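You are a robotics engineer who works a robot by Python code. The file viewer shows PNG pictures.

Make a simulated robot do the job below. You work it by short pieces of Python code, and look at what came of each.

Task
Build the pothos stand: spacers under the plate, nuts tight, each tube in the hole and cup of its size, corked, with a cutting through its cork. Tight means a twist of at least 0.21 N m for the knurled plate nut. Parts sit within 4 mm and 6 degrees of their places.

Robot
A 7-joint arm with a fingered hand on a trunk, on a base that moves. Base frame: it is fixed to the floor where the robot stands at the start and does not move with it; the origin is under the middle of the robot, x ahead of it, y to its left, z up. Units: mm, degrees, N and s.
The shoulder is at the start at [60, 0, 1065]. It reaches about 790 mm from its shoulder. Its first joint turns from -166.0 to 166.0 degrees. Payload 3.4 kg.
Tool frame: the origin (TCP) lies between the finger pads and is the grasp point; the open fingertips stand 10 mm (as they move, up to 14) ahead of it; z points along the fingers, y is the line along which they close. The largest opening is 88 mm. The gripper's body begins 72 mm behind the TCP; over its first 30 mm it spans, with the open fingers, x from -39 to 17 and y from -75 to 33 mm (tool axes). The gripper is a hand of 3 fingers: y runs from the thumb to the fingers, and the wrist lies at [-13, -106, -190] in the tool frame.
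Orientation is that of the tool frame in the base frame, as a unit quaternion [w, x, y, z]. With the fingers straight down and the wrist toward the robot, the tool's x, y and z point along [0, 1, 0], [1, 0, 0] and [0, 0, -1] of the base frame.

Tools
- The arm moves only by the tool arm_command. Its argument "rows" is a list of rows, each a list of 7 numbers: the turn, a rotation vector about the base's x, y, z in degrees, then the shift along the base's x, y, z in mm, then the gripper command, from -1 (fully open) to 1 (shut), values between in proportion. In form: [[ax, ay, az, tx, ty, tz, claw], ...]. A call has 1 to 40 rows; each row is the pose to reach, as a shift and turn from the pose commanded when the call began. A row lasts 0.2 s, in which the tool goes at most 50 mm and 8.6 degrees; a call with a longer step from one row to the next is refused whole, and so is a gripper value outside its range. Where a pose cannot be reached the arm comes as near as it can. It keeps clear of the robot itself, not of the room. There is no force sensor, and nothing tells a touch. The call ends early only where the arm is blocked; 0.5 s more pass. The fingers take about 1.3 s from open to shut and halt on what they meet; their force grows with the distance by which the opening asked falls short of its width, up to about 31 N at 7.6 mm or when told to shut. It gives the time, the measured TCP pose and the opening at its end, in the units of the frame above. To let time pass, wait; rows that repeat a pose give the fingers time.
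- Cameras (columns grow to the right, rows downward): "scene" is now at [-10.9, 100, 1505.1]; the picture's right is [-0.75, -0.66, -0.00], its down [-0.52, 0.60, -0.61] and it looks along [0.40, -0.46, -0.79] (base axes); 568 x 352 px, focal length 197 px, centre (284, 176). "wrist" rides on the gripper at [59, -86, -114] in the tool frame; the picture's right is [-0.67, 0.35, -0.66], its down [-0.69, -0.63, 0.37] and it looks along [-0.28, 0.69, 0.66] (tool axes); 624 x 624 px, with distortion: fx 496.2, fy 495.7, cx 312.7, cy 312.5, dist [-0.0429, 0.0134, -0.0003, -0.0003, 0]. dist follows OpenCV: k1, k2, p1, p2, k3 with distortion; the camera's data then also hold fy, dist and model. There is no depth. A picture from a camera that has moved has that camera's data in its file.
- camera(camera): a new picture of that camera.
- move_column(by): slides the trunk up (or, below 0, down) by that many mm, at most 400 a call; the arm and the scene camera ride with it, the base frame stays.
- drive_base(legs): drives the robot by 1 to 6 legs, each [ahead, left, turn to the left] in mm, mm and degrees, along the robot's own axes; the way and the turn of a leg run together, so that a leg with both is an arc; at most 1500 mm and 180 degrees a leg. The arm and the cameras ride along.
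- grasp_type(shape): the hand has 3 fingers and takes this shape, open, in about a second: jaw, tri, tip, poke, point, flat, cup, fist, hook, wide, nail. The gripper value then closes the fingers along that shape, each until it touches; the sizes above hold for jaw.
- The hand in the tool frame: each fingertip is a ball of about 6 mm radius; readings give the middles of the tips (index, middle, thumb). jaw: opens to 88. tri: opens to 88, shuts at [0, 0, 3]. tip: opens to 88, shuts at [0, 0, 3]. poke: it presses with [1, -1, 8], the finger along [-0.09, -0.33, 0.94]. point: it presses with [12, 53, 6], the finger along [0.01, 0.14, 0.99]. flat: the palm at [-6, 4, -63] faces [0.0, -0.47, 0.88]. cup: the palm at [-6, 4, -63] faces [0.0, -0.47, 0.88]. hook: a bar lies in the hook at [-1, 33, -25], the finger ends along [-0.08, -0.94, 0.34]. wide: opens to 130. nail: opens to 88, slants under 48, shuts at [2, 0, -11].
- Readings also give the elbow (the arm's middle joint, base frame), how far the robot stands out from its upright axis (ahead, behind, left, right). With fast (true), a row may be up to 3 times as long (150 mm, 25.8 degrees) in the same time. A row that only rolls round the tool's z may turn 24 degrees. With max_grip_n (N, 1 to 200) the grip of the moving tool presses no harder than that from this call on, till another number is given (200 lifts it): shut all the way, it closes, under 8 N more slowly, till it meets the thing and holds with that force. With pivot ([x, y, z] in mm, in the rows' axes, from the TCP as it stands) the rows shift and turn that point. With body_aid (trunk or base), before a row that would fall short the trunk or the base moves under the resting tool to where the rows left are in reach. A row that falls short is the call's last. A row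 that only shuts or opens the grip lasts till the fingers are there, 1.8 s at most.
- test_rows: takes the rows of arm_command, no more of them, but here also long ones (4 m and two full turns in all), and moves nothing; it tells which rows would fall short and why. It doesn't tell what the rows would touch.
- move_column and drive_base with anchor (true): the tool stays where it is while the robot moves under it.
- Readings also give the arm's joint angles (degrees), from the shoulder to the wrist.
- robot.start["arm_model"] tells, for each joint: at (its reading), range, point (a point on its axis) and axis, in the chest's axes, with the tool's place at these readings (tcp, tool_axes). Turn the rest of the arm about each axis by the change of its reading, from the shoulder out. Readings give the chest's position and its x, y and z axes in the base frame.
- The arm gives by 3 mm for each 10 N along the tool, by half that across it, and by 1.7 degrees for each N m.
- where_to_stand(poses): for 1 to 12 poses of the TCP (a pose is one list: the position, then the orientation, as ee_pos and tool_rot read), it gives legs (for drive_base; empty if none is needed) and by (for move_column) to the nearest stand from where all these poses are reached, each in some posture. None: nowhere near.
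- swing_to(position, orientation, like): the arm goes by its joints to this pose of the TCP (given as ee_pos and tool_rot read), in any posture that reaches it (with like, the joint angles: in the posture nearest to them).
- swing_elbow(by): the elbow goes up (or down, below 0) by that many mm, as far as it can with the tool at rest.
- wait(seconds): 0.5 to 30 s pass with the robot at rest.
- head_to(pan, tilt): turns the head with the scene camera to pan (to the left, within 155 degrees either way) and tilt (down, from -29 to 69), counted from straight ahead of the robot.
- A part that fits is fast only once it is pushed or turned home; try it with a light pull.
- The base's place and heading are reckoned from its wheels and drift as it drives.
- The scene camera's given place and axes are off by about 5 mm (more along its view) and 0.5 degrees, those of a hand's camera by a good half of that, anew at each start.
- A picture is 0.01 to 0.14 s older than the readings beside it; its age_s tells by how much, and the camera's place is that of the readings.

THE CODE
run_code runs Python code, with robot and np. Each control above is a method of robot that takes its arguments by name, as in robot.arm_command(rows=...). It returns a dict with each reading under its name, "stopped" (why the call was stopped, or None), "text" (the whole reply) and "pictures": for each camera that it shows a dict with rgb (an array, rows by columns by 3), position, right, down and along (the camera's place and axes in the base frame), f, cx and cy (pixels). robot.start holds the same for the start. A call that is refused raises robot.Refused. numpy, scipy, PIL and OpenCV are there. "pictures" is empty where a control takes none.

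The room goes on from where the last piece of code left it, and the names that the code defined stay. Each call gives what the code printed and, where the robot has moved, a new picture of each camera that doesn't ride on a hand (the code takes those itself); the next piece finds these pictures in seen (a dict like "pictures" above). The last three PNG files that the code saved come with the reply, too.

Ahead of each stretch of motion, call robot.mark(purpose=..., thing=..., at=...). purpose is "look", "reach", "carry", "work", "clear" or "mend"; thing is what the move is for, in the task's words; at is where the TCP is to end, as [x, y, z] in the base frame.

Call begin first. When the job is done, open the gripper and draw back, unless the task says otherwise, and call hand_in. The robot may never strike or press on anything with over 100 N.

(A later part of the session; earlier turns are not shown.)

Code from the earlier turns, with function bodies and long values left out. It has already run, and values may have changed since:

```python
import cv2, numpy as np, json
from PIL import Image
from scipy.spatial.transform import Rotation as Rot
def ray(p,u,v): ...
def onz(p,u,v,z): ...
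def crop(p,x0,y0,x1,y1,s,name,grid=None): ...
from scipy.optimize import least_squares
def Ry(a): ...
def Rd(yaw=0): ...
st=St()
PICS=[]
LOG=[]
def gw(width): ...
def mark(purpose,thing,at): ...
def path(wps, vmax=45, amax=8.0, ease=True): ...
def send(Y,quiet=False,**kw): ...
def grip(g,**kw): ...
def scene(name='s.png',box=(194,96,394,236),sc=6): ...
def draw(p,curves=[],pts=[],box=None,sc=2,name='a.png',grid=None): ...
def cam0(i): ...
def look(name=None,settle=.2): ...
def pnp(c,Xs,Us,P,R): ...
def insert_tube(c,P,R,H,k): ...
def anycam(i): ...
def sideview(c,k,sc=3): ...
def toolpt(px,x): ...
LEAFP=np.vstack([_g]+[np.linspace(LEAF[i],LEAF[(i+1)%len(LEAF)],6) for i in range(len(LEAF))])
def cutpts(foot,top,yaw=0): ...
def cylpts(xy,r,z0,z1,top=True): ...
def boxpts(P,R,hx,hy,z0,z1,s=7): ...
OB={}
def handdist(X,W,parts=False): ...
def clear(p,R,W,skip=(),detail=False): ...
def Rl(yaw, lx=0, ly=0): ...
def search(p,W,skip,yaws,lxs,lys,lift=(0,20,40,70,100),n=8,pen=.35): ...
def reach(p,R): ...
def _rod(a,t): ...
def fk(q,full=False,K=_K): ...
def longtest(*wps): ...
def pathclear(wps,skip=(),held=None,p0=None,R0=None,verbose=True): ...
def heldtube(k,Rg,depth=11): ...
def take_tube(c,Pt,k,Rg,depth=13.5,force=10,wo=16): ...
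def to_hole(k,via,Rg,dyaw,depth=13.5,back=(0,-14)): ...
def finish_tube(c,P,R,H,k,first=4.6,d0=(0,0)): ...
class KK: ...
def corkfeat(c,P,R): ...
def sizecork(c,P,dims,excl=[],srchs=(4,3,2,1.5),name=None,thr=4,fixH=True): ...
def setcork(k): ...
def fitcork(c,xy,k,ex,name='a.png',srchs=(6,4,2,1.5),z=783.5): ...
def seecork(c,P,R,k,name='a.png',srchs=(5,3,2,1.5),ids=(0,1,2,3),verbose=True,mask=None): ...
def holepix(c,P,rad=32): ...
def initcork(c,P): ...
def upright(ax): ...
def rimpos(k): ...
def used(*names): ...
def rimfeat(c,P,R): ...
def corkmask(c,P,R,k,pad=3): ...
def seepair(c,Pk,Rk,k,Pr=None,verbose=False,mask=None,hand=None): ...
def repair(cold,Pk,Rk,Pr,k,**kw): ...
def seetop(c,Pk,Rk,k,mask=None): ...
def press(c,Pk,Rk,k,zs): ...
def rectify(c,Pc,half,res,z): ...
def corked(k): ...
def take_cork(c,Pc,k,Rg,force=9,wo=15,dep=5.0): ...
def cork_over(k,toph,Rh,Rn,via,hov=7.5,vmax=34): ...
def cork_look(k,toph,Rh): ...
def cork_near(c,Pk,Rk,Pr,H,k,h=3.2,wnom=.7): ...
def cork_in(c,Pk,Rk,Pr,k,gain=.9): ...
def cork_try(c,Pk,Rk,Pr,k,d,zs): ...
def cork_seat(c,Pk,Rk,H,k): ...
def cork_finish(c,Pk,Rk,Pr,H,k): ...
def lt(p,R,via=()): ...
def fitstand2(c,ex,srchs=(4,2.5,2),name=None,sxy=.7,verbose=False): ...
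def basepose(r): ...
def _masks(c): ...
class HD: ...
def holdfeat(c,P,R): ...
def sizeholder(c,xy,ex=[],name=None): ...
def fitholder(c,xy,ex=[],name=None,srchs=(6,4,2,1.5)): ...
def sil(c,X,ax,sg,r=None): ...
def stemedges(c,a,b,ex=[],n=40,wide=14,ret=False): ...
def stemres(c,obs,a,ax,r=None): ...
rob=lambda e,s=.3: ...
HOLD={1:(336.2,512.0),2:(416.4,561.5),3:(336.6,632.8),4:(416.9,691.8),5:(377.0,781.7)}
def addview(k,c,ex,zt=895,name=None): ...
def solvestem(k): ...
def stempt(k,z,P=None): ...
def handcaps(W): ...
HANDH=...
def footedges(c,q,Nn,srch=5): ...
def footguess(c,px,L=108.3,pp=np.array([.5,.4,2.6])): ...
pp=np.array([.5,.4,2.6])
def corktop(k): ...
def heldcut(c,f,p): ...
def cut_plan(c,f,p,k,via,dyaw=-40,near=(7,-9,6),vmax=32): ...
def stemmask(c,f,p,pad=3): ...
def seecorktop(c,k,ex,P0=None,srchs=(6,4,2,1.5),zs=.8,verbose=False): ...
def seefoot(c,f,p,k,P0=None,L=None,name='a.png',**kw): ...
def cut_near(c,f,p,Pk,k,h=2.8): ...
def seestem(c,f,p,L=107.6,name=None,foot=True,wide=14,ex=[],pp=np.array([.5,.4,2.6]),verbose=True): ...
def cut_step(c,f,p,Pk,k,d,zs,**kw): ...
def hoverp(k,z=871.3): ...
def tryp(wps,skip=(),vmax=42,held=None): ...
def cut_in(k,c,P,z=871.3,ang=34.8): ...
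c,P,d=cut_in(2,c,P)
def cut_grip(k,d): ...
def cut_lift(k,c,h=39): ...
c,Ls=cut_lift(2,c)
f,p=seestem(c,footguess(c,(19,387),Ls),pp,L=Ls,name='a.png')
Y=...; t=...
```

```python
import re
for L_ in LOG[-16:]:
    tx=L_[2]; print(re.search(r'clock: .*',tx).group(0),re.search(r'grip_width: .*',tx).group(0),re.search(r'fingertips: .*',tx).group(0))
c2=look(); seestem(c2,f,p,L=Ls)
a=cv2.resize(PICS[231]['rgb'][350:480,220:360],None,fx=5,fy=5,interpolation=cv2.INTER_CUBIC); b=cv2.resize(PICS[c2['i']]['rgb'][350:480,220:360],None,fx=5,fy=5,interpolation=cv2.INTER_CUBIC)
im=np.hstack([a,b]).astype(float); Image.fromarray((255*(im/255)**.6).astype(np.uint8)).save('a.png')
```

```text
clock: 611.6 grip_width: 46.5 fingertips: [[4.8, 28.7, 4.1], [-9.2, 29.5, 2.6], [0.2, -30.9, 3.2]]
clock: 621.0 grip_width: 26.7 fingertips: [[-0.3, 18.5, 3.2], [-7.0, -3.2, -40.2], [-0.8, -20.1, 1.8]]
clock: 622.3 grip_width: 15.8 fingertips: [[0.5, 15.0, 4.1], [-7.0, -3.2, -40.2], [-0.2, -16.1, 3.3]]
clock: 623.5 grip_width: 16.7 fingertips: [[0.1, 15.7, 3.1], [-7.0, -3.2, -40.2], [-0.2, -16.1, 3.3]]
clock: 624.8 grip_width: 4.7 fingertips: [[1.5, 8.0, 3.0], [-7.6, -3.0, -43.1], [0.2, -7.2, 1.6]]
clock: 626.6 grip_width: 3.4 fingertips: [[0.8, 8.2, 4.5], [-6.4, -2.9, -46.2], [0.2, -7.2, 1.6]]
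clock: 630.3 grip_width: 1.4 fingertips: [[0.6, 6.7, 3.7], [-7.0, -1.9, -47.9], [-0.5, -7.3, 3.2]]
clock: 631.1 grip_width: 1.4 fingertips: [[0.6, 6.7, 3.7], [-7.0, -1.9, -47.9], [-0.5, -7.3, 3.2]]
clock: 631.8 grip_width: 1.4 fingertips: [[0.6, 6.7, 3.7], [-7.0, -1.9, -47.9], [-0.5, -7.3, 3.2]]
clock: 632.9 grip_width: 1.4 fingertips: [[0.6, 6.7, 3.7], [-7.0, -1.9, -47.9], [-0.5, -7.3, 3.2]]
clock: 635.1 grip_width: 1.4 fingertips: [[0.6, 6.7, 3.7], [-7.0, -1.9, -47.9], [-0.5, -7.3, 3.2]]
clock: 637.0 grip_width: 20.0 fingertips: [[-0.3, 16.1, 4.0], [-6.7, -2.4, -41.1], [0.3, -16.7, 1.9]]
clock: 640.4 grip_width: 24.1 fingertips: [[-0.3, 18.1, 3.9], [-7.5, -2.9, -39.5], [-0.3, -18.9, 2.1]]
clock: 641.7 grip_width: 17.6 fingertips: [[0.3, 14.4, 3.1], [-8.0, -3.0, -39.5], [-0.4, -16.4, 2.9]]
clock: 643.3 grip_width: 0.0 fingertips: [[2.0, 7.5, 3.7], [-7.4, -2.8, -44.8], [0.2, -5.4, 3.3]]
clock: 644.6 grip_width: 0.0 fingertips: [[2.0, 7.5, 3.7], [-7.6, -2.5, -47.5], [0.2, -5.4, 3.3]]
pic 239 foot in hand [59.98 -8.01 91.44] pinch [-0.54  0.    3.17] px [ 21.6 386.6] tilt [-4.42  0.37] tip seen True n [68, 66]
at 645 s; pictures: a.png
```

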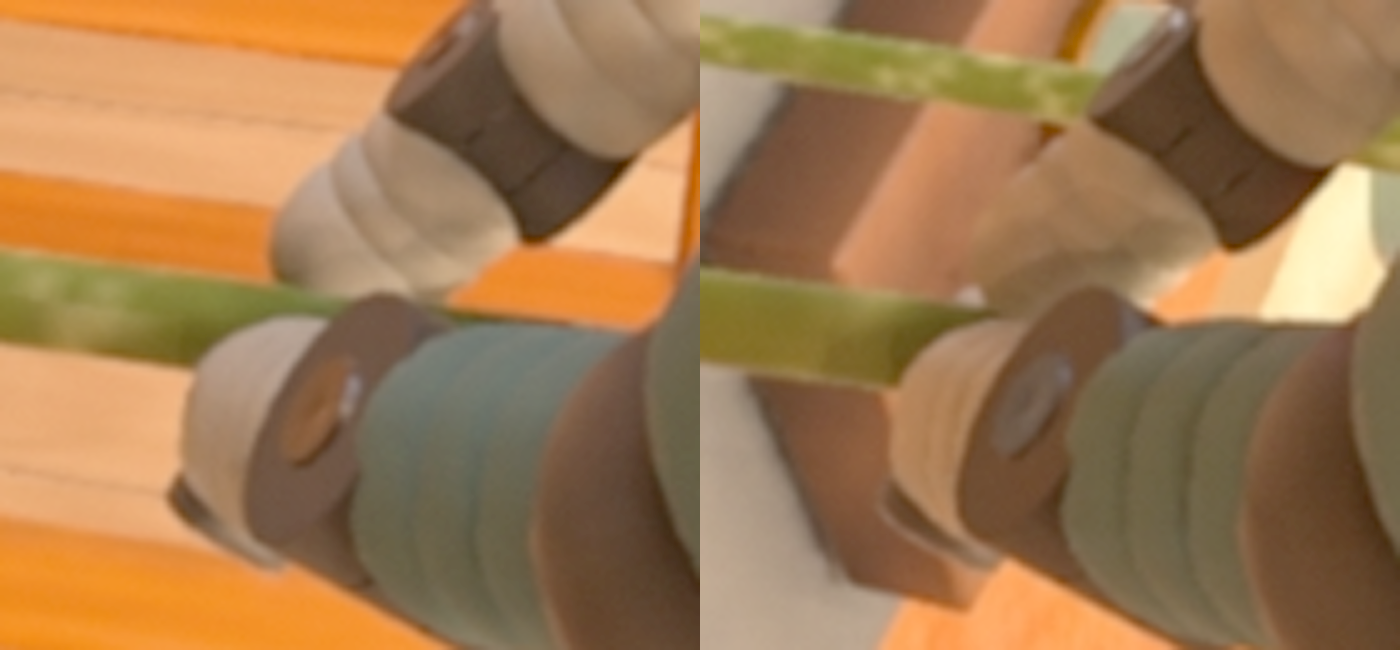

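```python
mark('carry','cutting 2 to the cork of the second tube from the right',t+[7,-9,6])
send(Y); c=look('w.png'); f,p,Pk=seefoot(c,f,p,3)
```

```text
t 648.8 p [ 172.8  752.  1010.3] dp [ 1.4  0.2 -1. ] dR [ 0.07 -0.19 -0.19] w 0.0 q [  20.   20.   25.  104. -152.   -8.   93.] stop None
pic 240 foot in hand [61.54 -5.85 90.78] pinch [1.79 0.88 1.88] px [ 22.9 379.3] tilt [ 0.17 -0.88] tip seen False n [6, 42]
P [165.88 762.27 896.56] yaw -0.0 tilt [-0.1 -0.1] sd [0.  0.3 0.3 0.3 0.3 0.6] [(0, 33, 0.07), (1, 9, 0.05), (2, 2, 0.04), (3, 5, 0.17)]
foot-hole [ 5.12 -7.99  4.3 ] axis at top [ 5.11 -7.93] cork-nominal [ 0.19 -0.33  0.86] hand dev [ 1.02  0.49 -0.67]
at 649 s; pictures: scene, w.png, a.png
```

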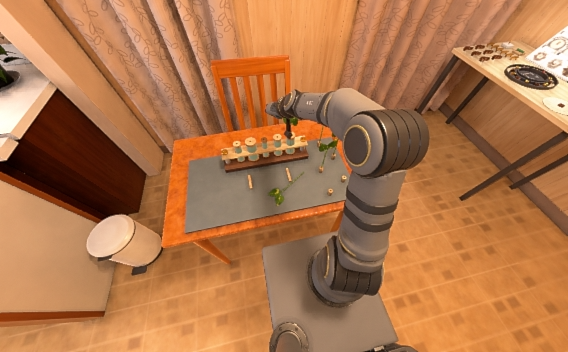

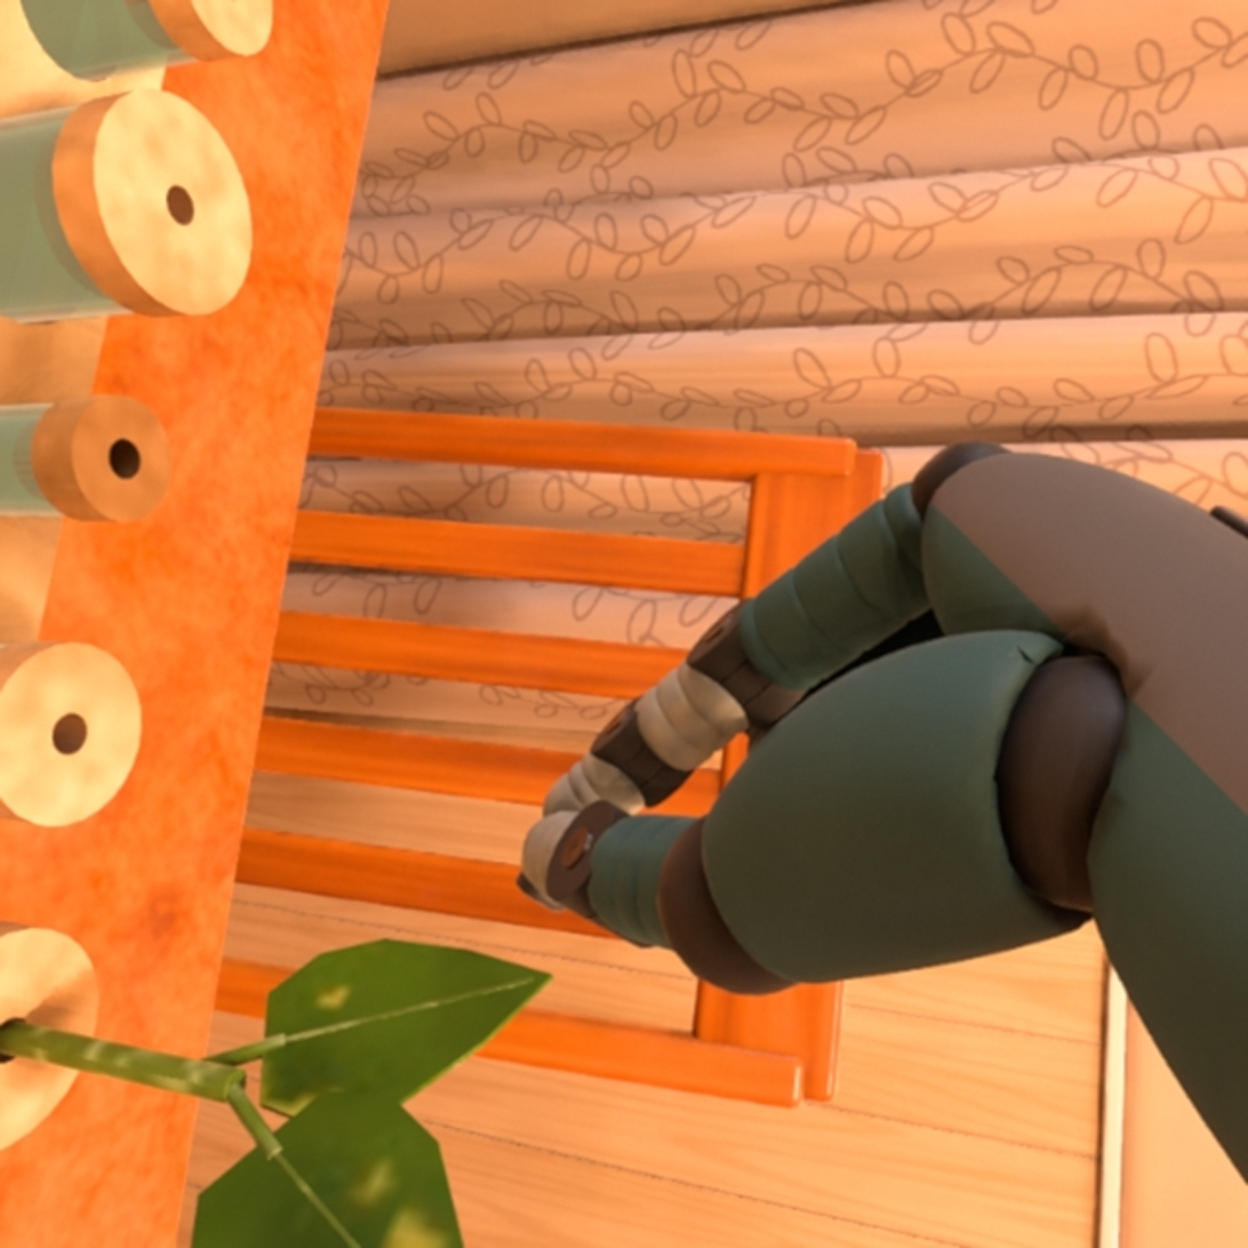

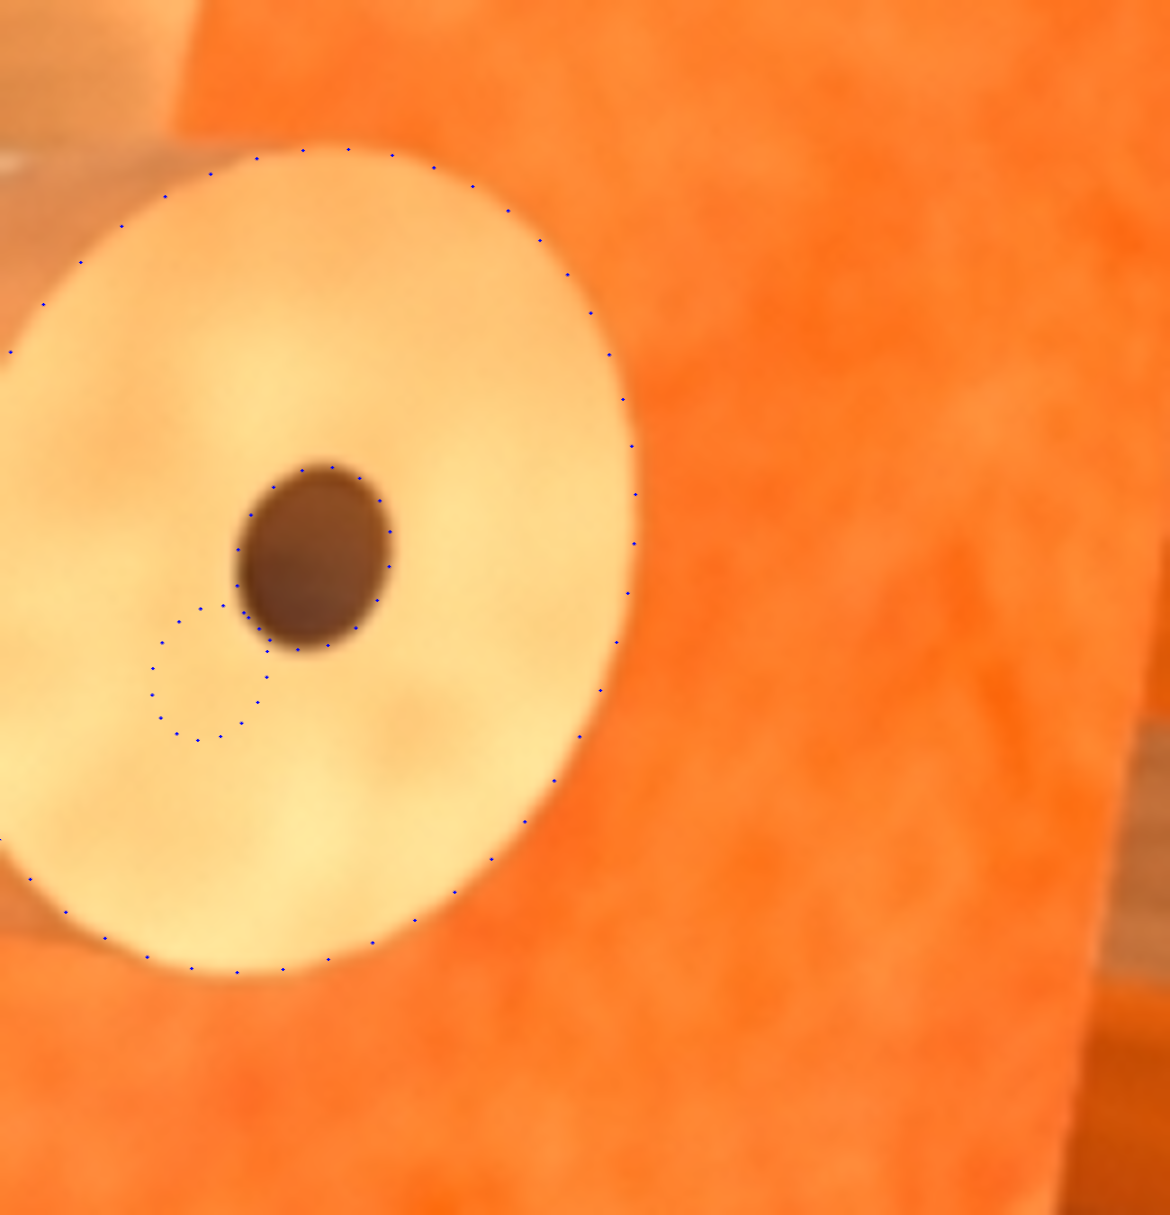

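```python
print(LEAFP.shape, LEAFP.min(0),LEAFP.max(0))
sc_=scene(); crop(sc_,240,140,370,220,9,'s.png')
```

```text
(228, 2) [-36.  -3.] [37. 58.]
at 649 s; pictures: s.png
```

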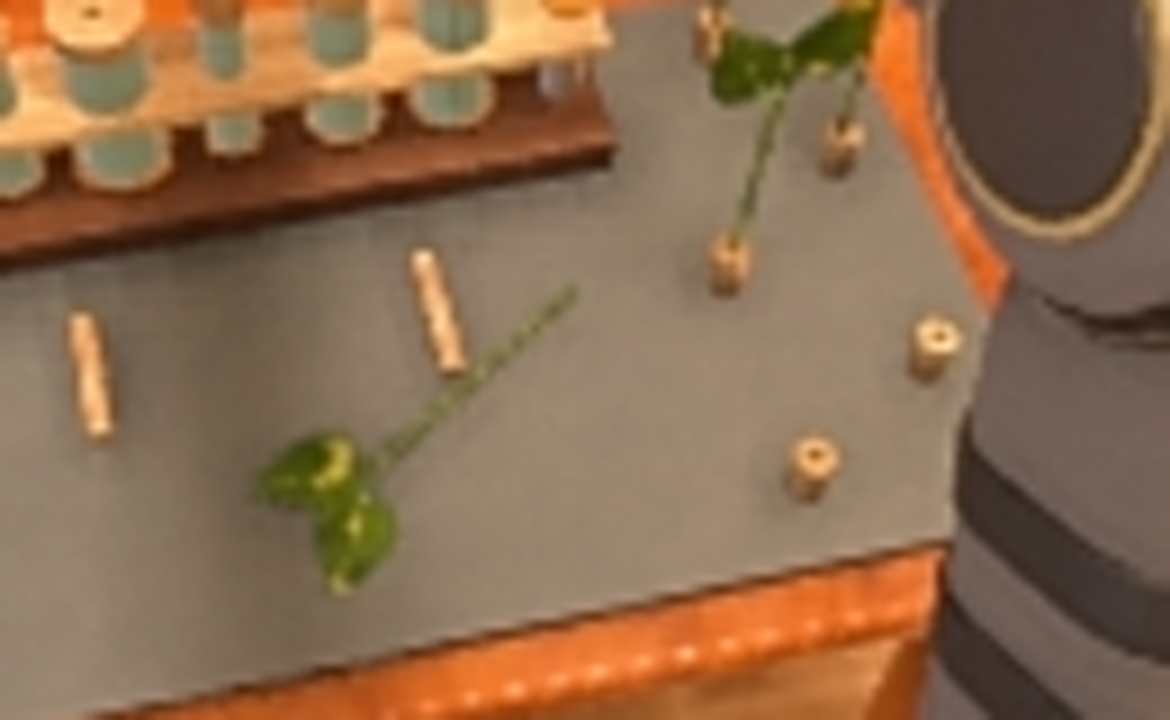

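```python
print(onz(sc_,303.4,171.7,766),onz(sc_,280,192.3,766),[onz(sc_,240+x/9-.5,140+y/9-.5,z).round(1) for x,y,z in ((815,453,793),(936,337,793),(452,368,773),(424,256,773))])
def pinchoff(i,px):
    c_=cam0(i); W=lambda x:c_['t']+c_['Rt']@x; o=c_['position']; a=W(footguess(c_,px,107.6)); b=W(pp)
    for it in range(2):
        obs=stemedges(c_,a+(b-a)*.35,b+(a-b)*.08,[HANDH],n=70,wide=14 if it==0 else 1); ns=[]
        for sg,X,E,Nn in obs:
            D=np.array([ray(c_,*e)[1] for e in E]); D/=np.linalg.norm(D,axis=1)[:,None]; w_=np.ones(len(D))
            for j in range(6):
                n_=np.linalg.svd(D*w_[:,None])[2][-1]; w_=1/np.sqrt(1+((D@n_)*496/.25)**2)
            ns.append(n_ if not ns or n_@ns[0]>0 else -n_)
        n_=ns[0]+ns[1]; n_/=np.linalg.norm(n_); nt=c_['Rt'].T@n_
        if nt[0]>0: n_=-n_; nt=-nt
        off=-(W(pp)-o)@n_; b=W(pp)+n_*off; a=a-n_*((a-o)@n_)
    return round(off,2),nt.round(2),[len(o_[1]) for o_ in obs]
for i in range(218,240):
    try: print(i,pinchoff(i,(15,378)),cam0(i)['t'].round(0))
    except Exception as ex: print(i,'-',str(ex)[:40])
```

```text
[268.94058007 646.9037256  766.        ] [142.02064984 565.61817603 766.        ] [array([343.5, 516. , 793. ]), array([422.6, 563.7, 793. ]), array([195.6, 610.7, 773. ]), array([197.9, 679.7, 773. ])]
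218 (np.float64(-5.21), array([-0.59, -0.76,  0.27]), [9, 4]) [165. 762. 910.]
219 (np.float64(-3.71), array([-0.56, -0.78,  0.29]), [7, 6]) [165. 764. 907.]
220 (np.float64(-1.07), array([-0.39, -0.83,  0.4 ]), [7, 8]) [164. 763. 901.]
221 (np.float64(1.27), array([-0.59, -0.77,  0.23]), [3, 6]) [165. 764. 894.]
222 - axis 1 is out of bounds for array of dim
223 (np.float64(0.77), array([-0.46, -0.82,  0.34]), [68, 69]) [334. 508. 879.]
224 (np.float64(0.04), array([-0.48, -0.82,  0.33]), [68, 69]) [335. 509. 874.]
225 (np.float64(-0.35), array([-0.49, -0.81,  0.32]), [68, 70]) [334. 510. 873.]
226 (np.float64(-0.33), array([-0.54, -0.79,  0.28]), [68, 69]) [333. 509. 911.]
227 (np.float64(-0.34), array([-0.54, -0.79,  0.28]), [68, 69]) [333. 509. 911.]
228 (np.float64(-0.03), array([-0.52, -0.8 ,  0.3 ]), [68, 69]) [ 231.  752. 1011.]
229 (np.float64(-0.03), array([-0.52, -0.8 ,  0.29]), [68, 69]) [ 223.  758. 1010.]
230 (np.float64(-0.02), array([-0.52, -0.8 ,  0.29]), [68, 69]) [ 222.  760. 1008.]
231 (np.float64(-0.0), array([-0.52, -0.8 ,  0.29]), [68, 69]) [ 222.  760. 1003.]
232 (np.float64(-0.0), array([-0.52, -0.8 ,  0.29]), [68, 69]) [ 222.  760. 1003.]
233 - axis 1 is out of bounds for array of dim
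234 (np.float64(-3.54), array([-0.81, -0.58,  0.02]), [2, 1]) [223. 760. 908.]
235 (np.float64(2.92), array([-0.46, -0.83,  0.32]), [16, 21]) [418. 528. 878.]
236 (np.float64(1.17), array([-0.46, -0.82,  0.33]), [68, 69]) [417. 561. 874.]
237 (np.float64(0.75), array([-0.46, -0.82,  0.34]), [68, 69]) [418. 561. 873.]
238 (np.float64(1.06), array([-0.52, -0.8 ,  0.29]), [67, 68]) [418. 562. 911.]
239 (np.float64(1.05), array([-0.52, -0.8 ,  0.29]), [67, 68]) [418. 562. 911.]
at 649 s; pictures: none, as the robot has not moved
```

```python
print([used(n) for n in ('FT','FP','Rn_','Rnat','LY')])
LY=dict(foot=np.array([262.3,643.7,766.1]),top=np.array([135.5,562.5,766.1])); dd=LY['top']-LY['foot']; print(np.linalg.norm(dd)); dd/=np.linalg.norm(dd)
yawL=np.degrees(np.arctan2(dd[1],dd[0]))+180; print(yawL,Rd(yawL).round(2))
gp=LY['foot']+dd*112; hv=gp+[0,0,62]; print(gp)
wps=[((171,690,975),Rl(44,0,-20),gw(30)),(hv+[0,12,55],Rl(yawL+2,0,-3),gw(70)),(hv,Rd(yawL),-1)]
Y=tryp(wps,vmax=40)
def Rnat(h,a=0):
    z=np.array([np.cos(np.radians(h)),np.sin(np.radians(h)),0]); x=np.array([0,0,1.]); return np.c_[x,np.cross(z,x),z]@Ry(a)
print(Rnat(90,10).round(2))
for h in (60,70,80,90,100):
    R_=Rnat(h); t0=corktop(3)+[0,0,17]-R_@[2,0,-11]
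    print(h,clear(t0,R_,6,('k3',),True),clear(t0,R_,6,(),True),clear(t0+[0,0,50],R_,6,(),True),clear(t0+[0,0,95],R_,6,(),True),longtest((t0+[0,0,95],R_),(t0,R_))[:300])
print(robot.start['arm_model'])
```

```text
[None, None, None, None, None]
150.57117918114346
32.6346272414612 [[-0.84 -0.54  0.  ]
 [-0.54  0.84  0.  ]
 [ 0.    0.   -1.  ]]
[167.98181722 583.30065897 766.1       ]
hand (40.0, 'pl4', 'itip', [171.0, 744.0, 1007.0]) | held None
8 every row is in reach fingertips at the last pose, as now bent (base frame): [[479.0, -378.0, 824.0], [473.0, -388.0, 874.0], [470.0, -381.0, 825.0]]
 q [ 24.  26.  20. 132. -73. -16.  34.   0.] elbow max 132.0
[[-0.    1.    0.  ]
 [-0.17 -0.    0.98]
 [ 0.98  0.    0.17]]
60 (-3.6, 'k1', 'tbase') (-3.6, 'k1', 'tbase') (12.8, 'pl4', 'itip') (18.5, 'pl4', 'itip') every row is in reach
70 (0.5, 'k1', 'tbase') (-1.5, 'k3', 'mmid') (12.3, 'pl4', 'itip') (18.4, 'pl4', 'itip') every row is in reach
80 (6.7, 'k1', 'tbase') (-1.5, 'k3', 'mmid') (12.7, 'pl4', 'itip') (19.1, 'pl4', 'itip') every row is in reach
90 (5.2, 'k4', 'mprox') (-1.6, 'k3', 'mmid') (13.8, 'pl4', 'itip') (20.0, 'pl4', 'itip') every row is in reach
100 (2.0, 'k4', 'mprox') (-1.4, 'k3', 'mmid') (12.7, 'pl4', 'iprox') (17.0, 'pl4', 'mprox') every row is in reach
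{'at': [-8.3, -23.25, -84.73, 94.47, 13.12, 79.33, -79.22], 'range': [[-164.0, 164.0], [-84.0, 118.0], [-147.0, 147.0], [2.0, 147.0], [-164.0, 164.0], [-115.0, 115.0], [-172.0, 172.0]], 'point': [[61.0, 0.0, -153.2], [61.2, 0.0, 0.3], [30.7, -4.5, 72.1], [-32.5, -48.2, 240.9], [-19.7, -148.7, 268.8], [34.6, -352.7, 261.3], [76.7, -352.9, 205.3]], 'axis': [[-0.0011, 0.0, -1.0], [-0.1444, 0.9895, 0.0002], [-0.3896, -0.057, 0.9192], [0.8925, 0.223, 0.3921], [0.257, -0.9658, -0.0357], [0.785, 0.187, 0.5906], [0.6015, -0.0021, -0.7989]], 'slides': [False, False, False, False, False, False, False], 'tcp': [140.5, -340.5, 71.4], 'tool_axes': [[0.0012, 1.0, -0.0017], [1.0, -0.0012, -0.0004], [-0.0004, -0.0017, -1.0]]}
at 649 s; pictures: scene
```

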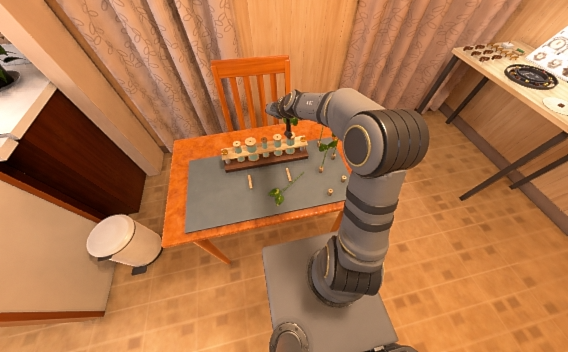

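```python
mark('mend','fallen cutting',hv)
Y=path(wps,vmax=40); send(Y)
r=robot.grasp_type(shape='nail'); st.r=r; st.g=-1.; print(r['text'][:330]); c=look('w.png')
```

```text
t 651.2 p [168.6 583.8 827.5] dp [ 0.6  0.5 -0.6] dR [-0.14 -0.44 -0.08] w 82.5 q [ 24.  26.  20. 131. -72. -15.  34.] stop None
clock: 652.1
ee_pos: [474.4, -379.8, 827.6]
tool_rot: [0.0, 0.642, 0.766, -0.004]
grip_width: 82.4
shape: nail
fingertips: [[-0.7, 49.2, 2.2], [-8.3, -3.4, -39.9], [0.0, -50.4, 0.8]]
joint angles: [23.5, 25.9, 20.1, 131.4, -71.8, -15.0, 33.9]
elbow: [216.8, -369.9, 1284.0]
trunk travel left (down, up): [-538.0, 52.0]
robot x, y,
at 652 s; pictures: scene, w.png
```

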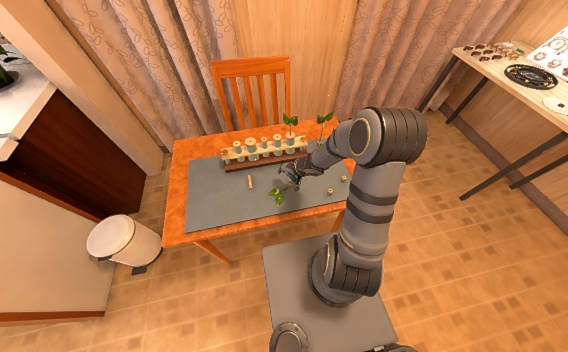

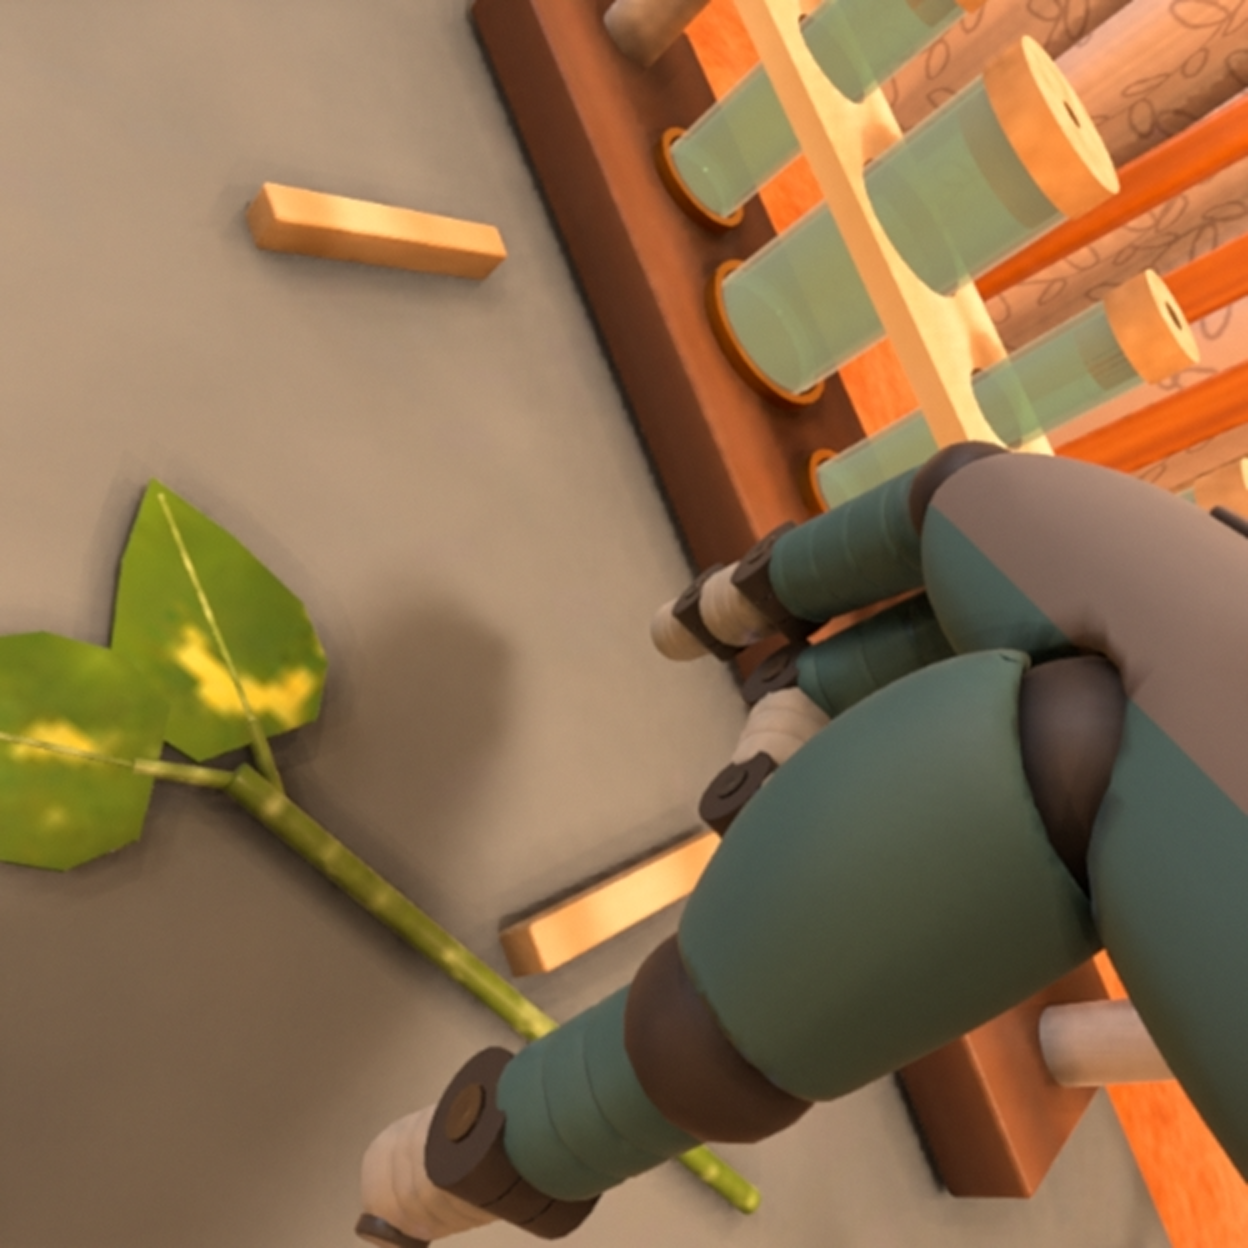

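```python
a_=onz(c,374,598.5,766.1); b_=onz(c,121,390,766.1); print(a_,b_,np.linalg.norm(a_-b_))
print('stick end',onz(c,259,487,763.3),onz(c,250,467,763.3),onz(c,273,485,771),onz(c,262,464,771))
draw(c,[np.linspace(a_,b_,30)],box=(90,360,420,624),sc=4,name='a.png',grid=20)
```

```text
[260.18934255 645.1384554  766.1       ] [137.81859281 566.77016543 766.1       ] 145.31410552301065
stick end [192.34045511 610.28917836 763.3       ] [183.36816631 609.5687438  763.3       ] [193.01496347 611.52210608 771.        ] [183.50827961 610.07644606 771.        ]
at 652 s; pictures: a.png
```

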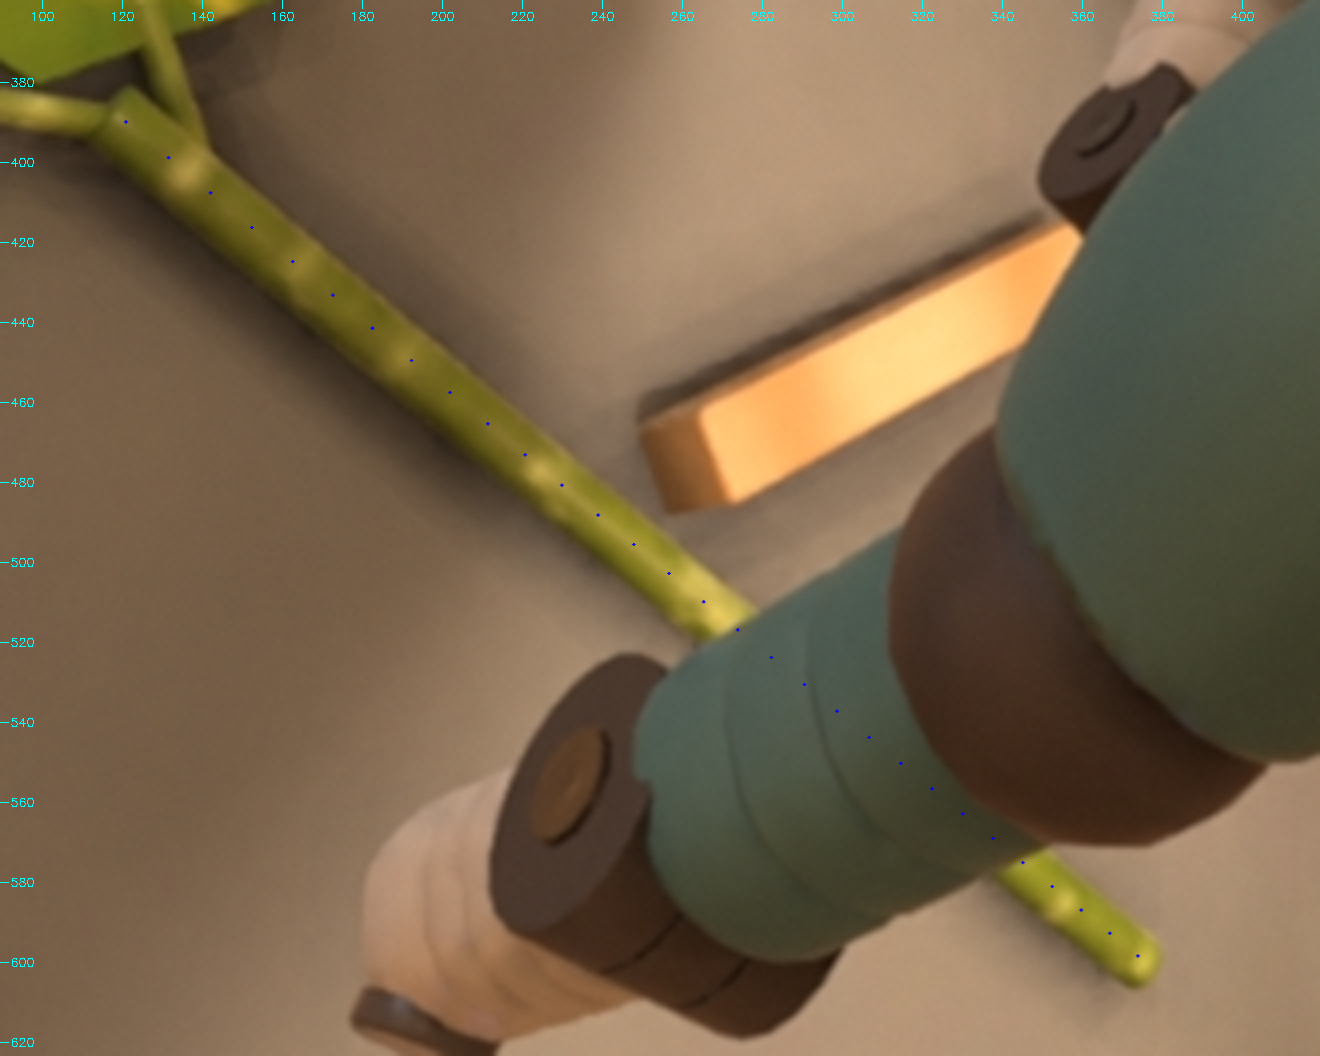

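```python
HANDN0=[np.array([(175,624),(178,560),(245,520),(310,480),(335,440),(345,385),(372,345),(320,330),(322,300),(460,215),(624,240),(624,624),(624,624),(470,480),(400,575),(350,575),(300,624)])]
obs=stemedges(c,a_+(b_-a_)*.02,b_+(a_-b_)*.1,HANDN0,n=70,wide=3)
def linefit(views,x0,zs=1e-3):
    def res(x):
        A=np.array([261,x[0],x[2]]); B_=np.array([138,x[1],x[3]]); ax=(B_-A)/np.linalg.norm(B_-A)
        return np.concatenate([rob(stemres(c_,o_,A,ax,x[4]))*.3 for c_,o_ in views]+[(x[2:4]-766.1)/zs,[(x[4]-2.83)/.1]])
    so=least_squares(res,x0,method='lm'); x=so.x; A=np.array([261,x[0],x[2]]); B_=np.array([138,x[1],x[3]]); print(x.round(2),np.sqrt(np.diag(np.linalg.inv(so.jac.T@so.jac))).round(2)); return A,(B_-A)/np.linalg.norm(B_-A)
LV=[(c,obs)]; A_,dd=linefit(LV,np.array([645.7,566.8,766.1,766.1,2.8])); linefit(LV,np.array([645.7,566.8,766.1,766.1,2.8]),3)
yawL=np.degrees(np.arctan2(dd[1],dd[0]))+180; RL=Rd(yawL); gp=A_+dd*114; print(yawL,gp)
tg=gp-RL@[2,0,0]-.5*(c['t']-st.p); tg[2]=763.3+17
mark('mend','fallen cutting',tg)
d=tg-st.p; rv=np.degrees(Rot.from_matrix(RL@st.R.T).as_rotvec())
send(np.array([[*(rv*w),*(d*w),gw(o_)] for w,o_ in ((.08,72),(.25,56),(.48,42),(.7,30),(.88,20),(1,16),(1,16))]))
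print(st.r['text'][:200]); c=look('w.png')
```

```text
[645.04 566.91 766.1  766.1    2.76] [0.22 0.17 0.   0.   0.08]
[645.13 567.35 765.95 765.33   2.77] [1.71 1.69 2.96 2.93 0.08]
32.42409804979425 [164.77231645 583.91444005 766.09999993]
t 654.0 p [169.3 583.3 778.8] dp [ 3.  -1.3 -1.5] dR [-0.28 -0.51  0.14] w 19.1 q [ 15.  36.  11. 129. -53. -21.  15.] stop None
clock: 654.0
ee_pos: [473.6, -380.3, 778.8]
tool_rot: [-0.001, 0.643, 0.766, -0.005]
grip_width: 19.1
shape: nail
fingertips: [[2.5, 13.9, -10.8], [-7.2, -2.8, -40.5], [1.0, -15.8, -11.2]]
joint angle
at 654 s; pictures: scene, w.png
```

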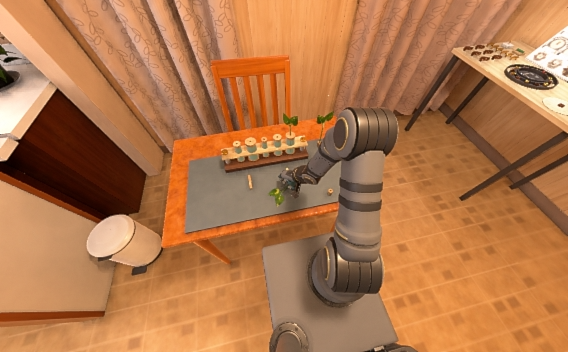

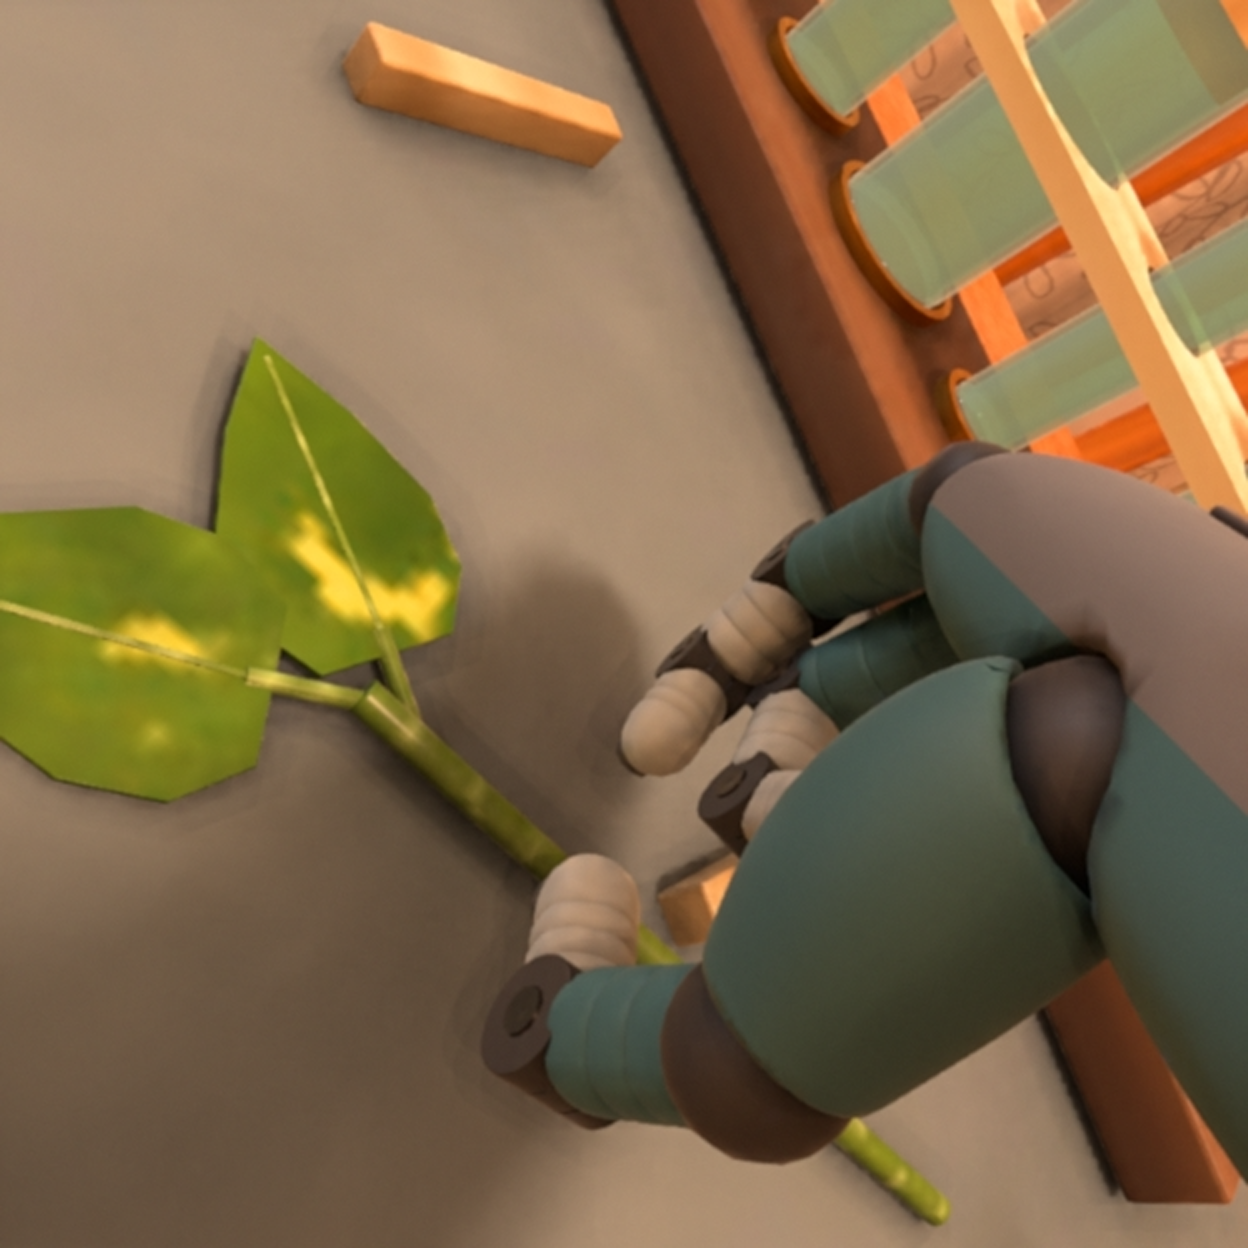

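```python
HANDN=[np.array([(238,530),(245,490),(263,470),(266,440),(285,423),(312,425),(324,450),(322,478),(350,475),(362,435),(345,400),(372,355),(345,385),(320,392),(305,370),(330,330),(385,270),(460,215),(624,240),(624,624),(570,624),(520,510),(430,562),(400,585),(360,585),(330,565),(290,568)])]
obs=stemedges(c,A_+dd*3,A_+dd*135,HANDN,n=70,wide=5); LV=LV[:1]+[(c,obs)]
linefit(LV,np.array([645.7,566.8,766.1,766.1,2.8]),3); A2,d2=linefit(LV[1:],np.array([645.7,566.8,766.1,766.1,2.8]))
print('foot',onz(c,467.5,604,766.1),'top',onz(c,184.5,349,766.1),'hand',c['t'],st.p)
print('stick end',onz(c,337,471,763.3),onz(c,328.5,448,763.3))
def ontool(c,u,v,x):
    o,d=ray(c,u,v); o=c['Rt'].T@(o-c['t']); d=c['Rt'].T@d; return (o+d*(x-o[0])/d[0]).round(1)
print('thumb tip',ontool(c,294,452,1),ontool(c,294,452,0),'thumb joint',ontool(c,262,505,8),'index tip',ontool(c,329,369,2),'index joint',ontool(c,340,323,9))
W_=lambda x:c['t']+c['Rt']@np.array(x,float)
draw(c,[np.array([W_((2,13.9,-10.8)),W_((1,-15.8,-11.2))])],[o[2] for o in obs],box=(220,280,400,580),sc=4.5,name='a.png',grid=20)
```

```text
[645.65 567.96 765.29 764.53   2.64] [0.78 0.6  1.1  0.88 0.06]
[645.01 566.73 766.1  766.1    2.64] [0.2  0.17 0.   0.   0.08]
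foot [260.39819482 644.46585455 766.1       ] top [137.31869884 566.24361502 766.1       ] hand [167.74137776 584.34021622 779.29782715] [166.29815784 584.64401124 780.3       ]
stick end [191.4667615  608.57975967 763.3       ] [183.17670466 608.82992948 763.3       ]
thumb tip [  1.  -15.  -10.2] [  0.  -13.9  -8.5] thumb joint [  8.  -36.  -19.4] index tip [  2.   14.5 -10.2] index joint [  9.   25.  -16.8]
at 654 s; pictures: a.png
```

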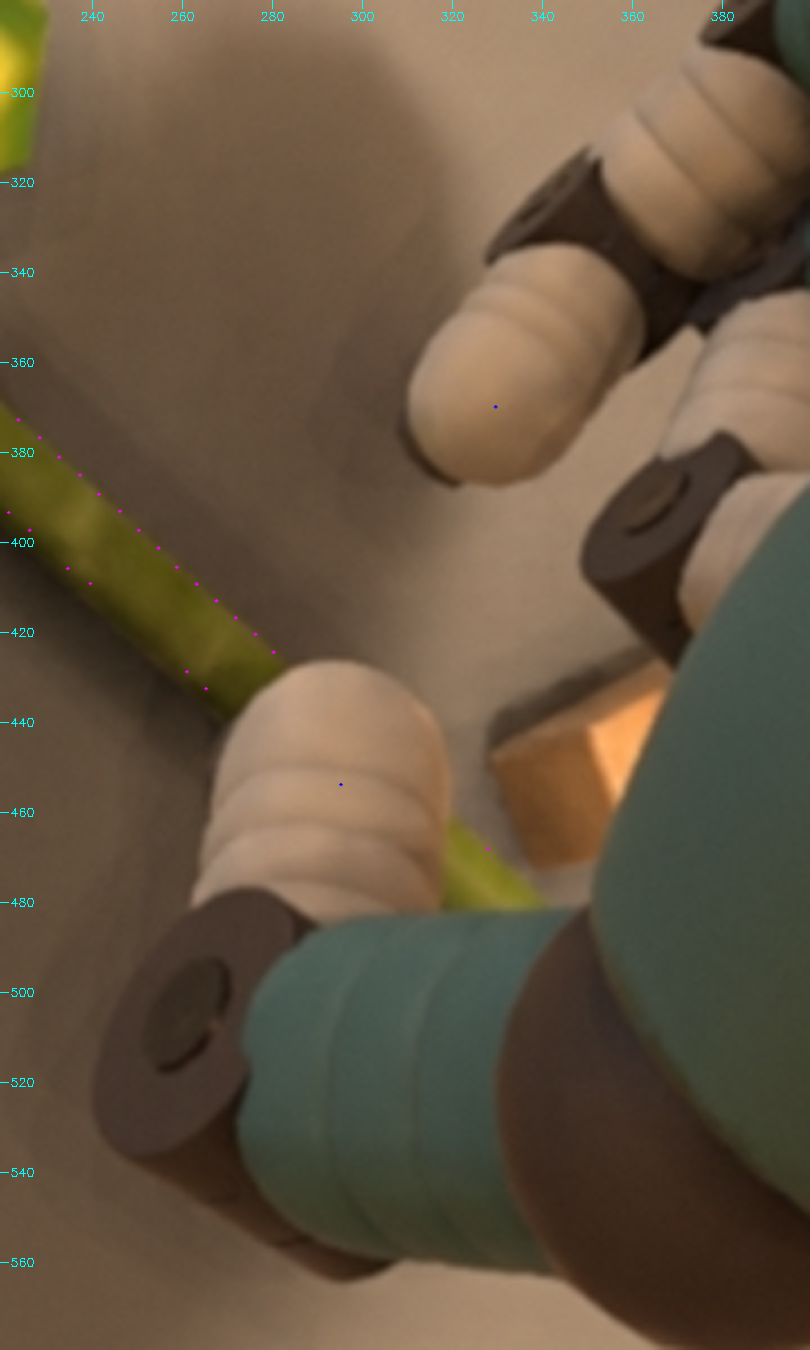

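```python
d=np.array([-1.4,1.9,-18.0]); mark('mend','fallen cutting',st.p+d+[0,0,-5]); g_=st.g
send(np.array([[0,0,0,*(d*[w1,w1,w2]),g_] for w1,w2 in ((.5,.3),(.9,.68),(1,1))])); print(st.r['text'][:200]); c=look('w.png'); print(c['t'],st.p)
print('foot-ish'); obs=stemedges(c,A_+dd*3,A_+dd*135,HANDN,n=90,wide=6); LV=LV[:2]+[(c,obs)]
A2,d2=linefit(LV,np.array([645.7,566.8,766.1,766.1,2.8]),3); A3,d3=linefit(LV[2:],np.array([645.7,566.8,766.1,766.1,2.8]))
for A,D in ((A2,d2),(A3,d3)):
    q=A+D*((c['t']-A)@D+1.5); print('stem in hand',(c['Rt'].T@(q-c['t'])).round(2))
```

```text
t 655.1 p [166.8 588.2 762.6] dp [1.9 1.6 0.3] dR [-0.28 -0.51  0.14] w 16.3 q [ 12.  40.   9. 127. -50. -22.  11.] stop None
clock: 655.1
ee_pos: [479.0, -379.9, 762.6]
tool_rot: [-0.001, 0.643, 0.766, -0.005]
grip_width: 16.3
shape: nail
fingertips: [[2.3, 13.9, -10.2], [-7.2, -2.8, -40.5], [1.8, -14.8, -12.1]]
joint angle
[166.11377285 587.9607016  762.54560687] [164.89815784 586.54401124 762.3       ]
foot-ish
[643.47 566.07 768.96 767.65   2.69] [0.6  0.47 0.76 0.63 0.04]
[646.03 567.51 766.1  766.1    2.75] [0.15 0.15 0.   0.   0.07]
stem in hand [ 1.57 -3.56 -5.4 ]
stem in hand [ 1.5  -2.12 -3.55]
at 655 s; pictures: scene, w.png
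```

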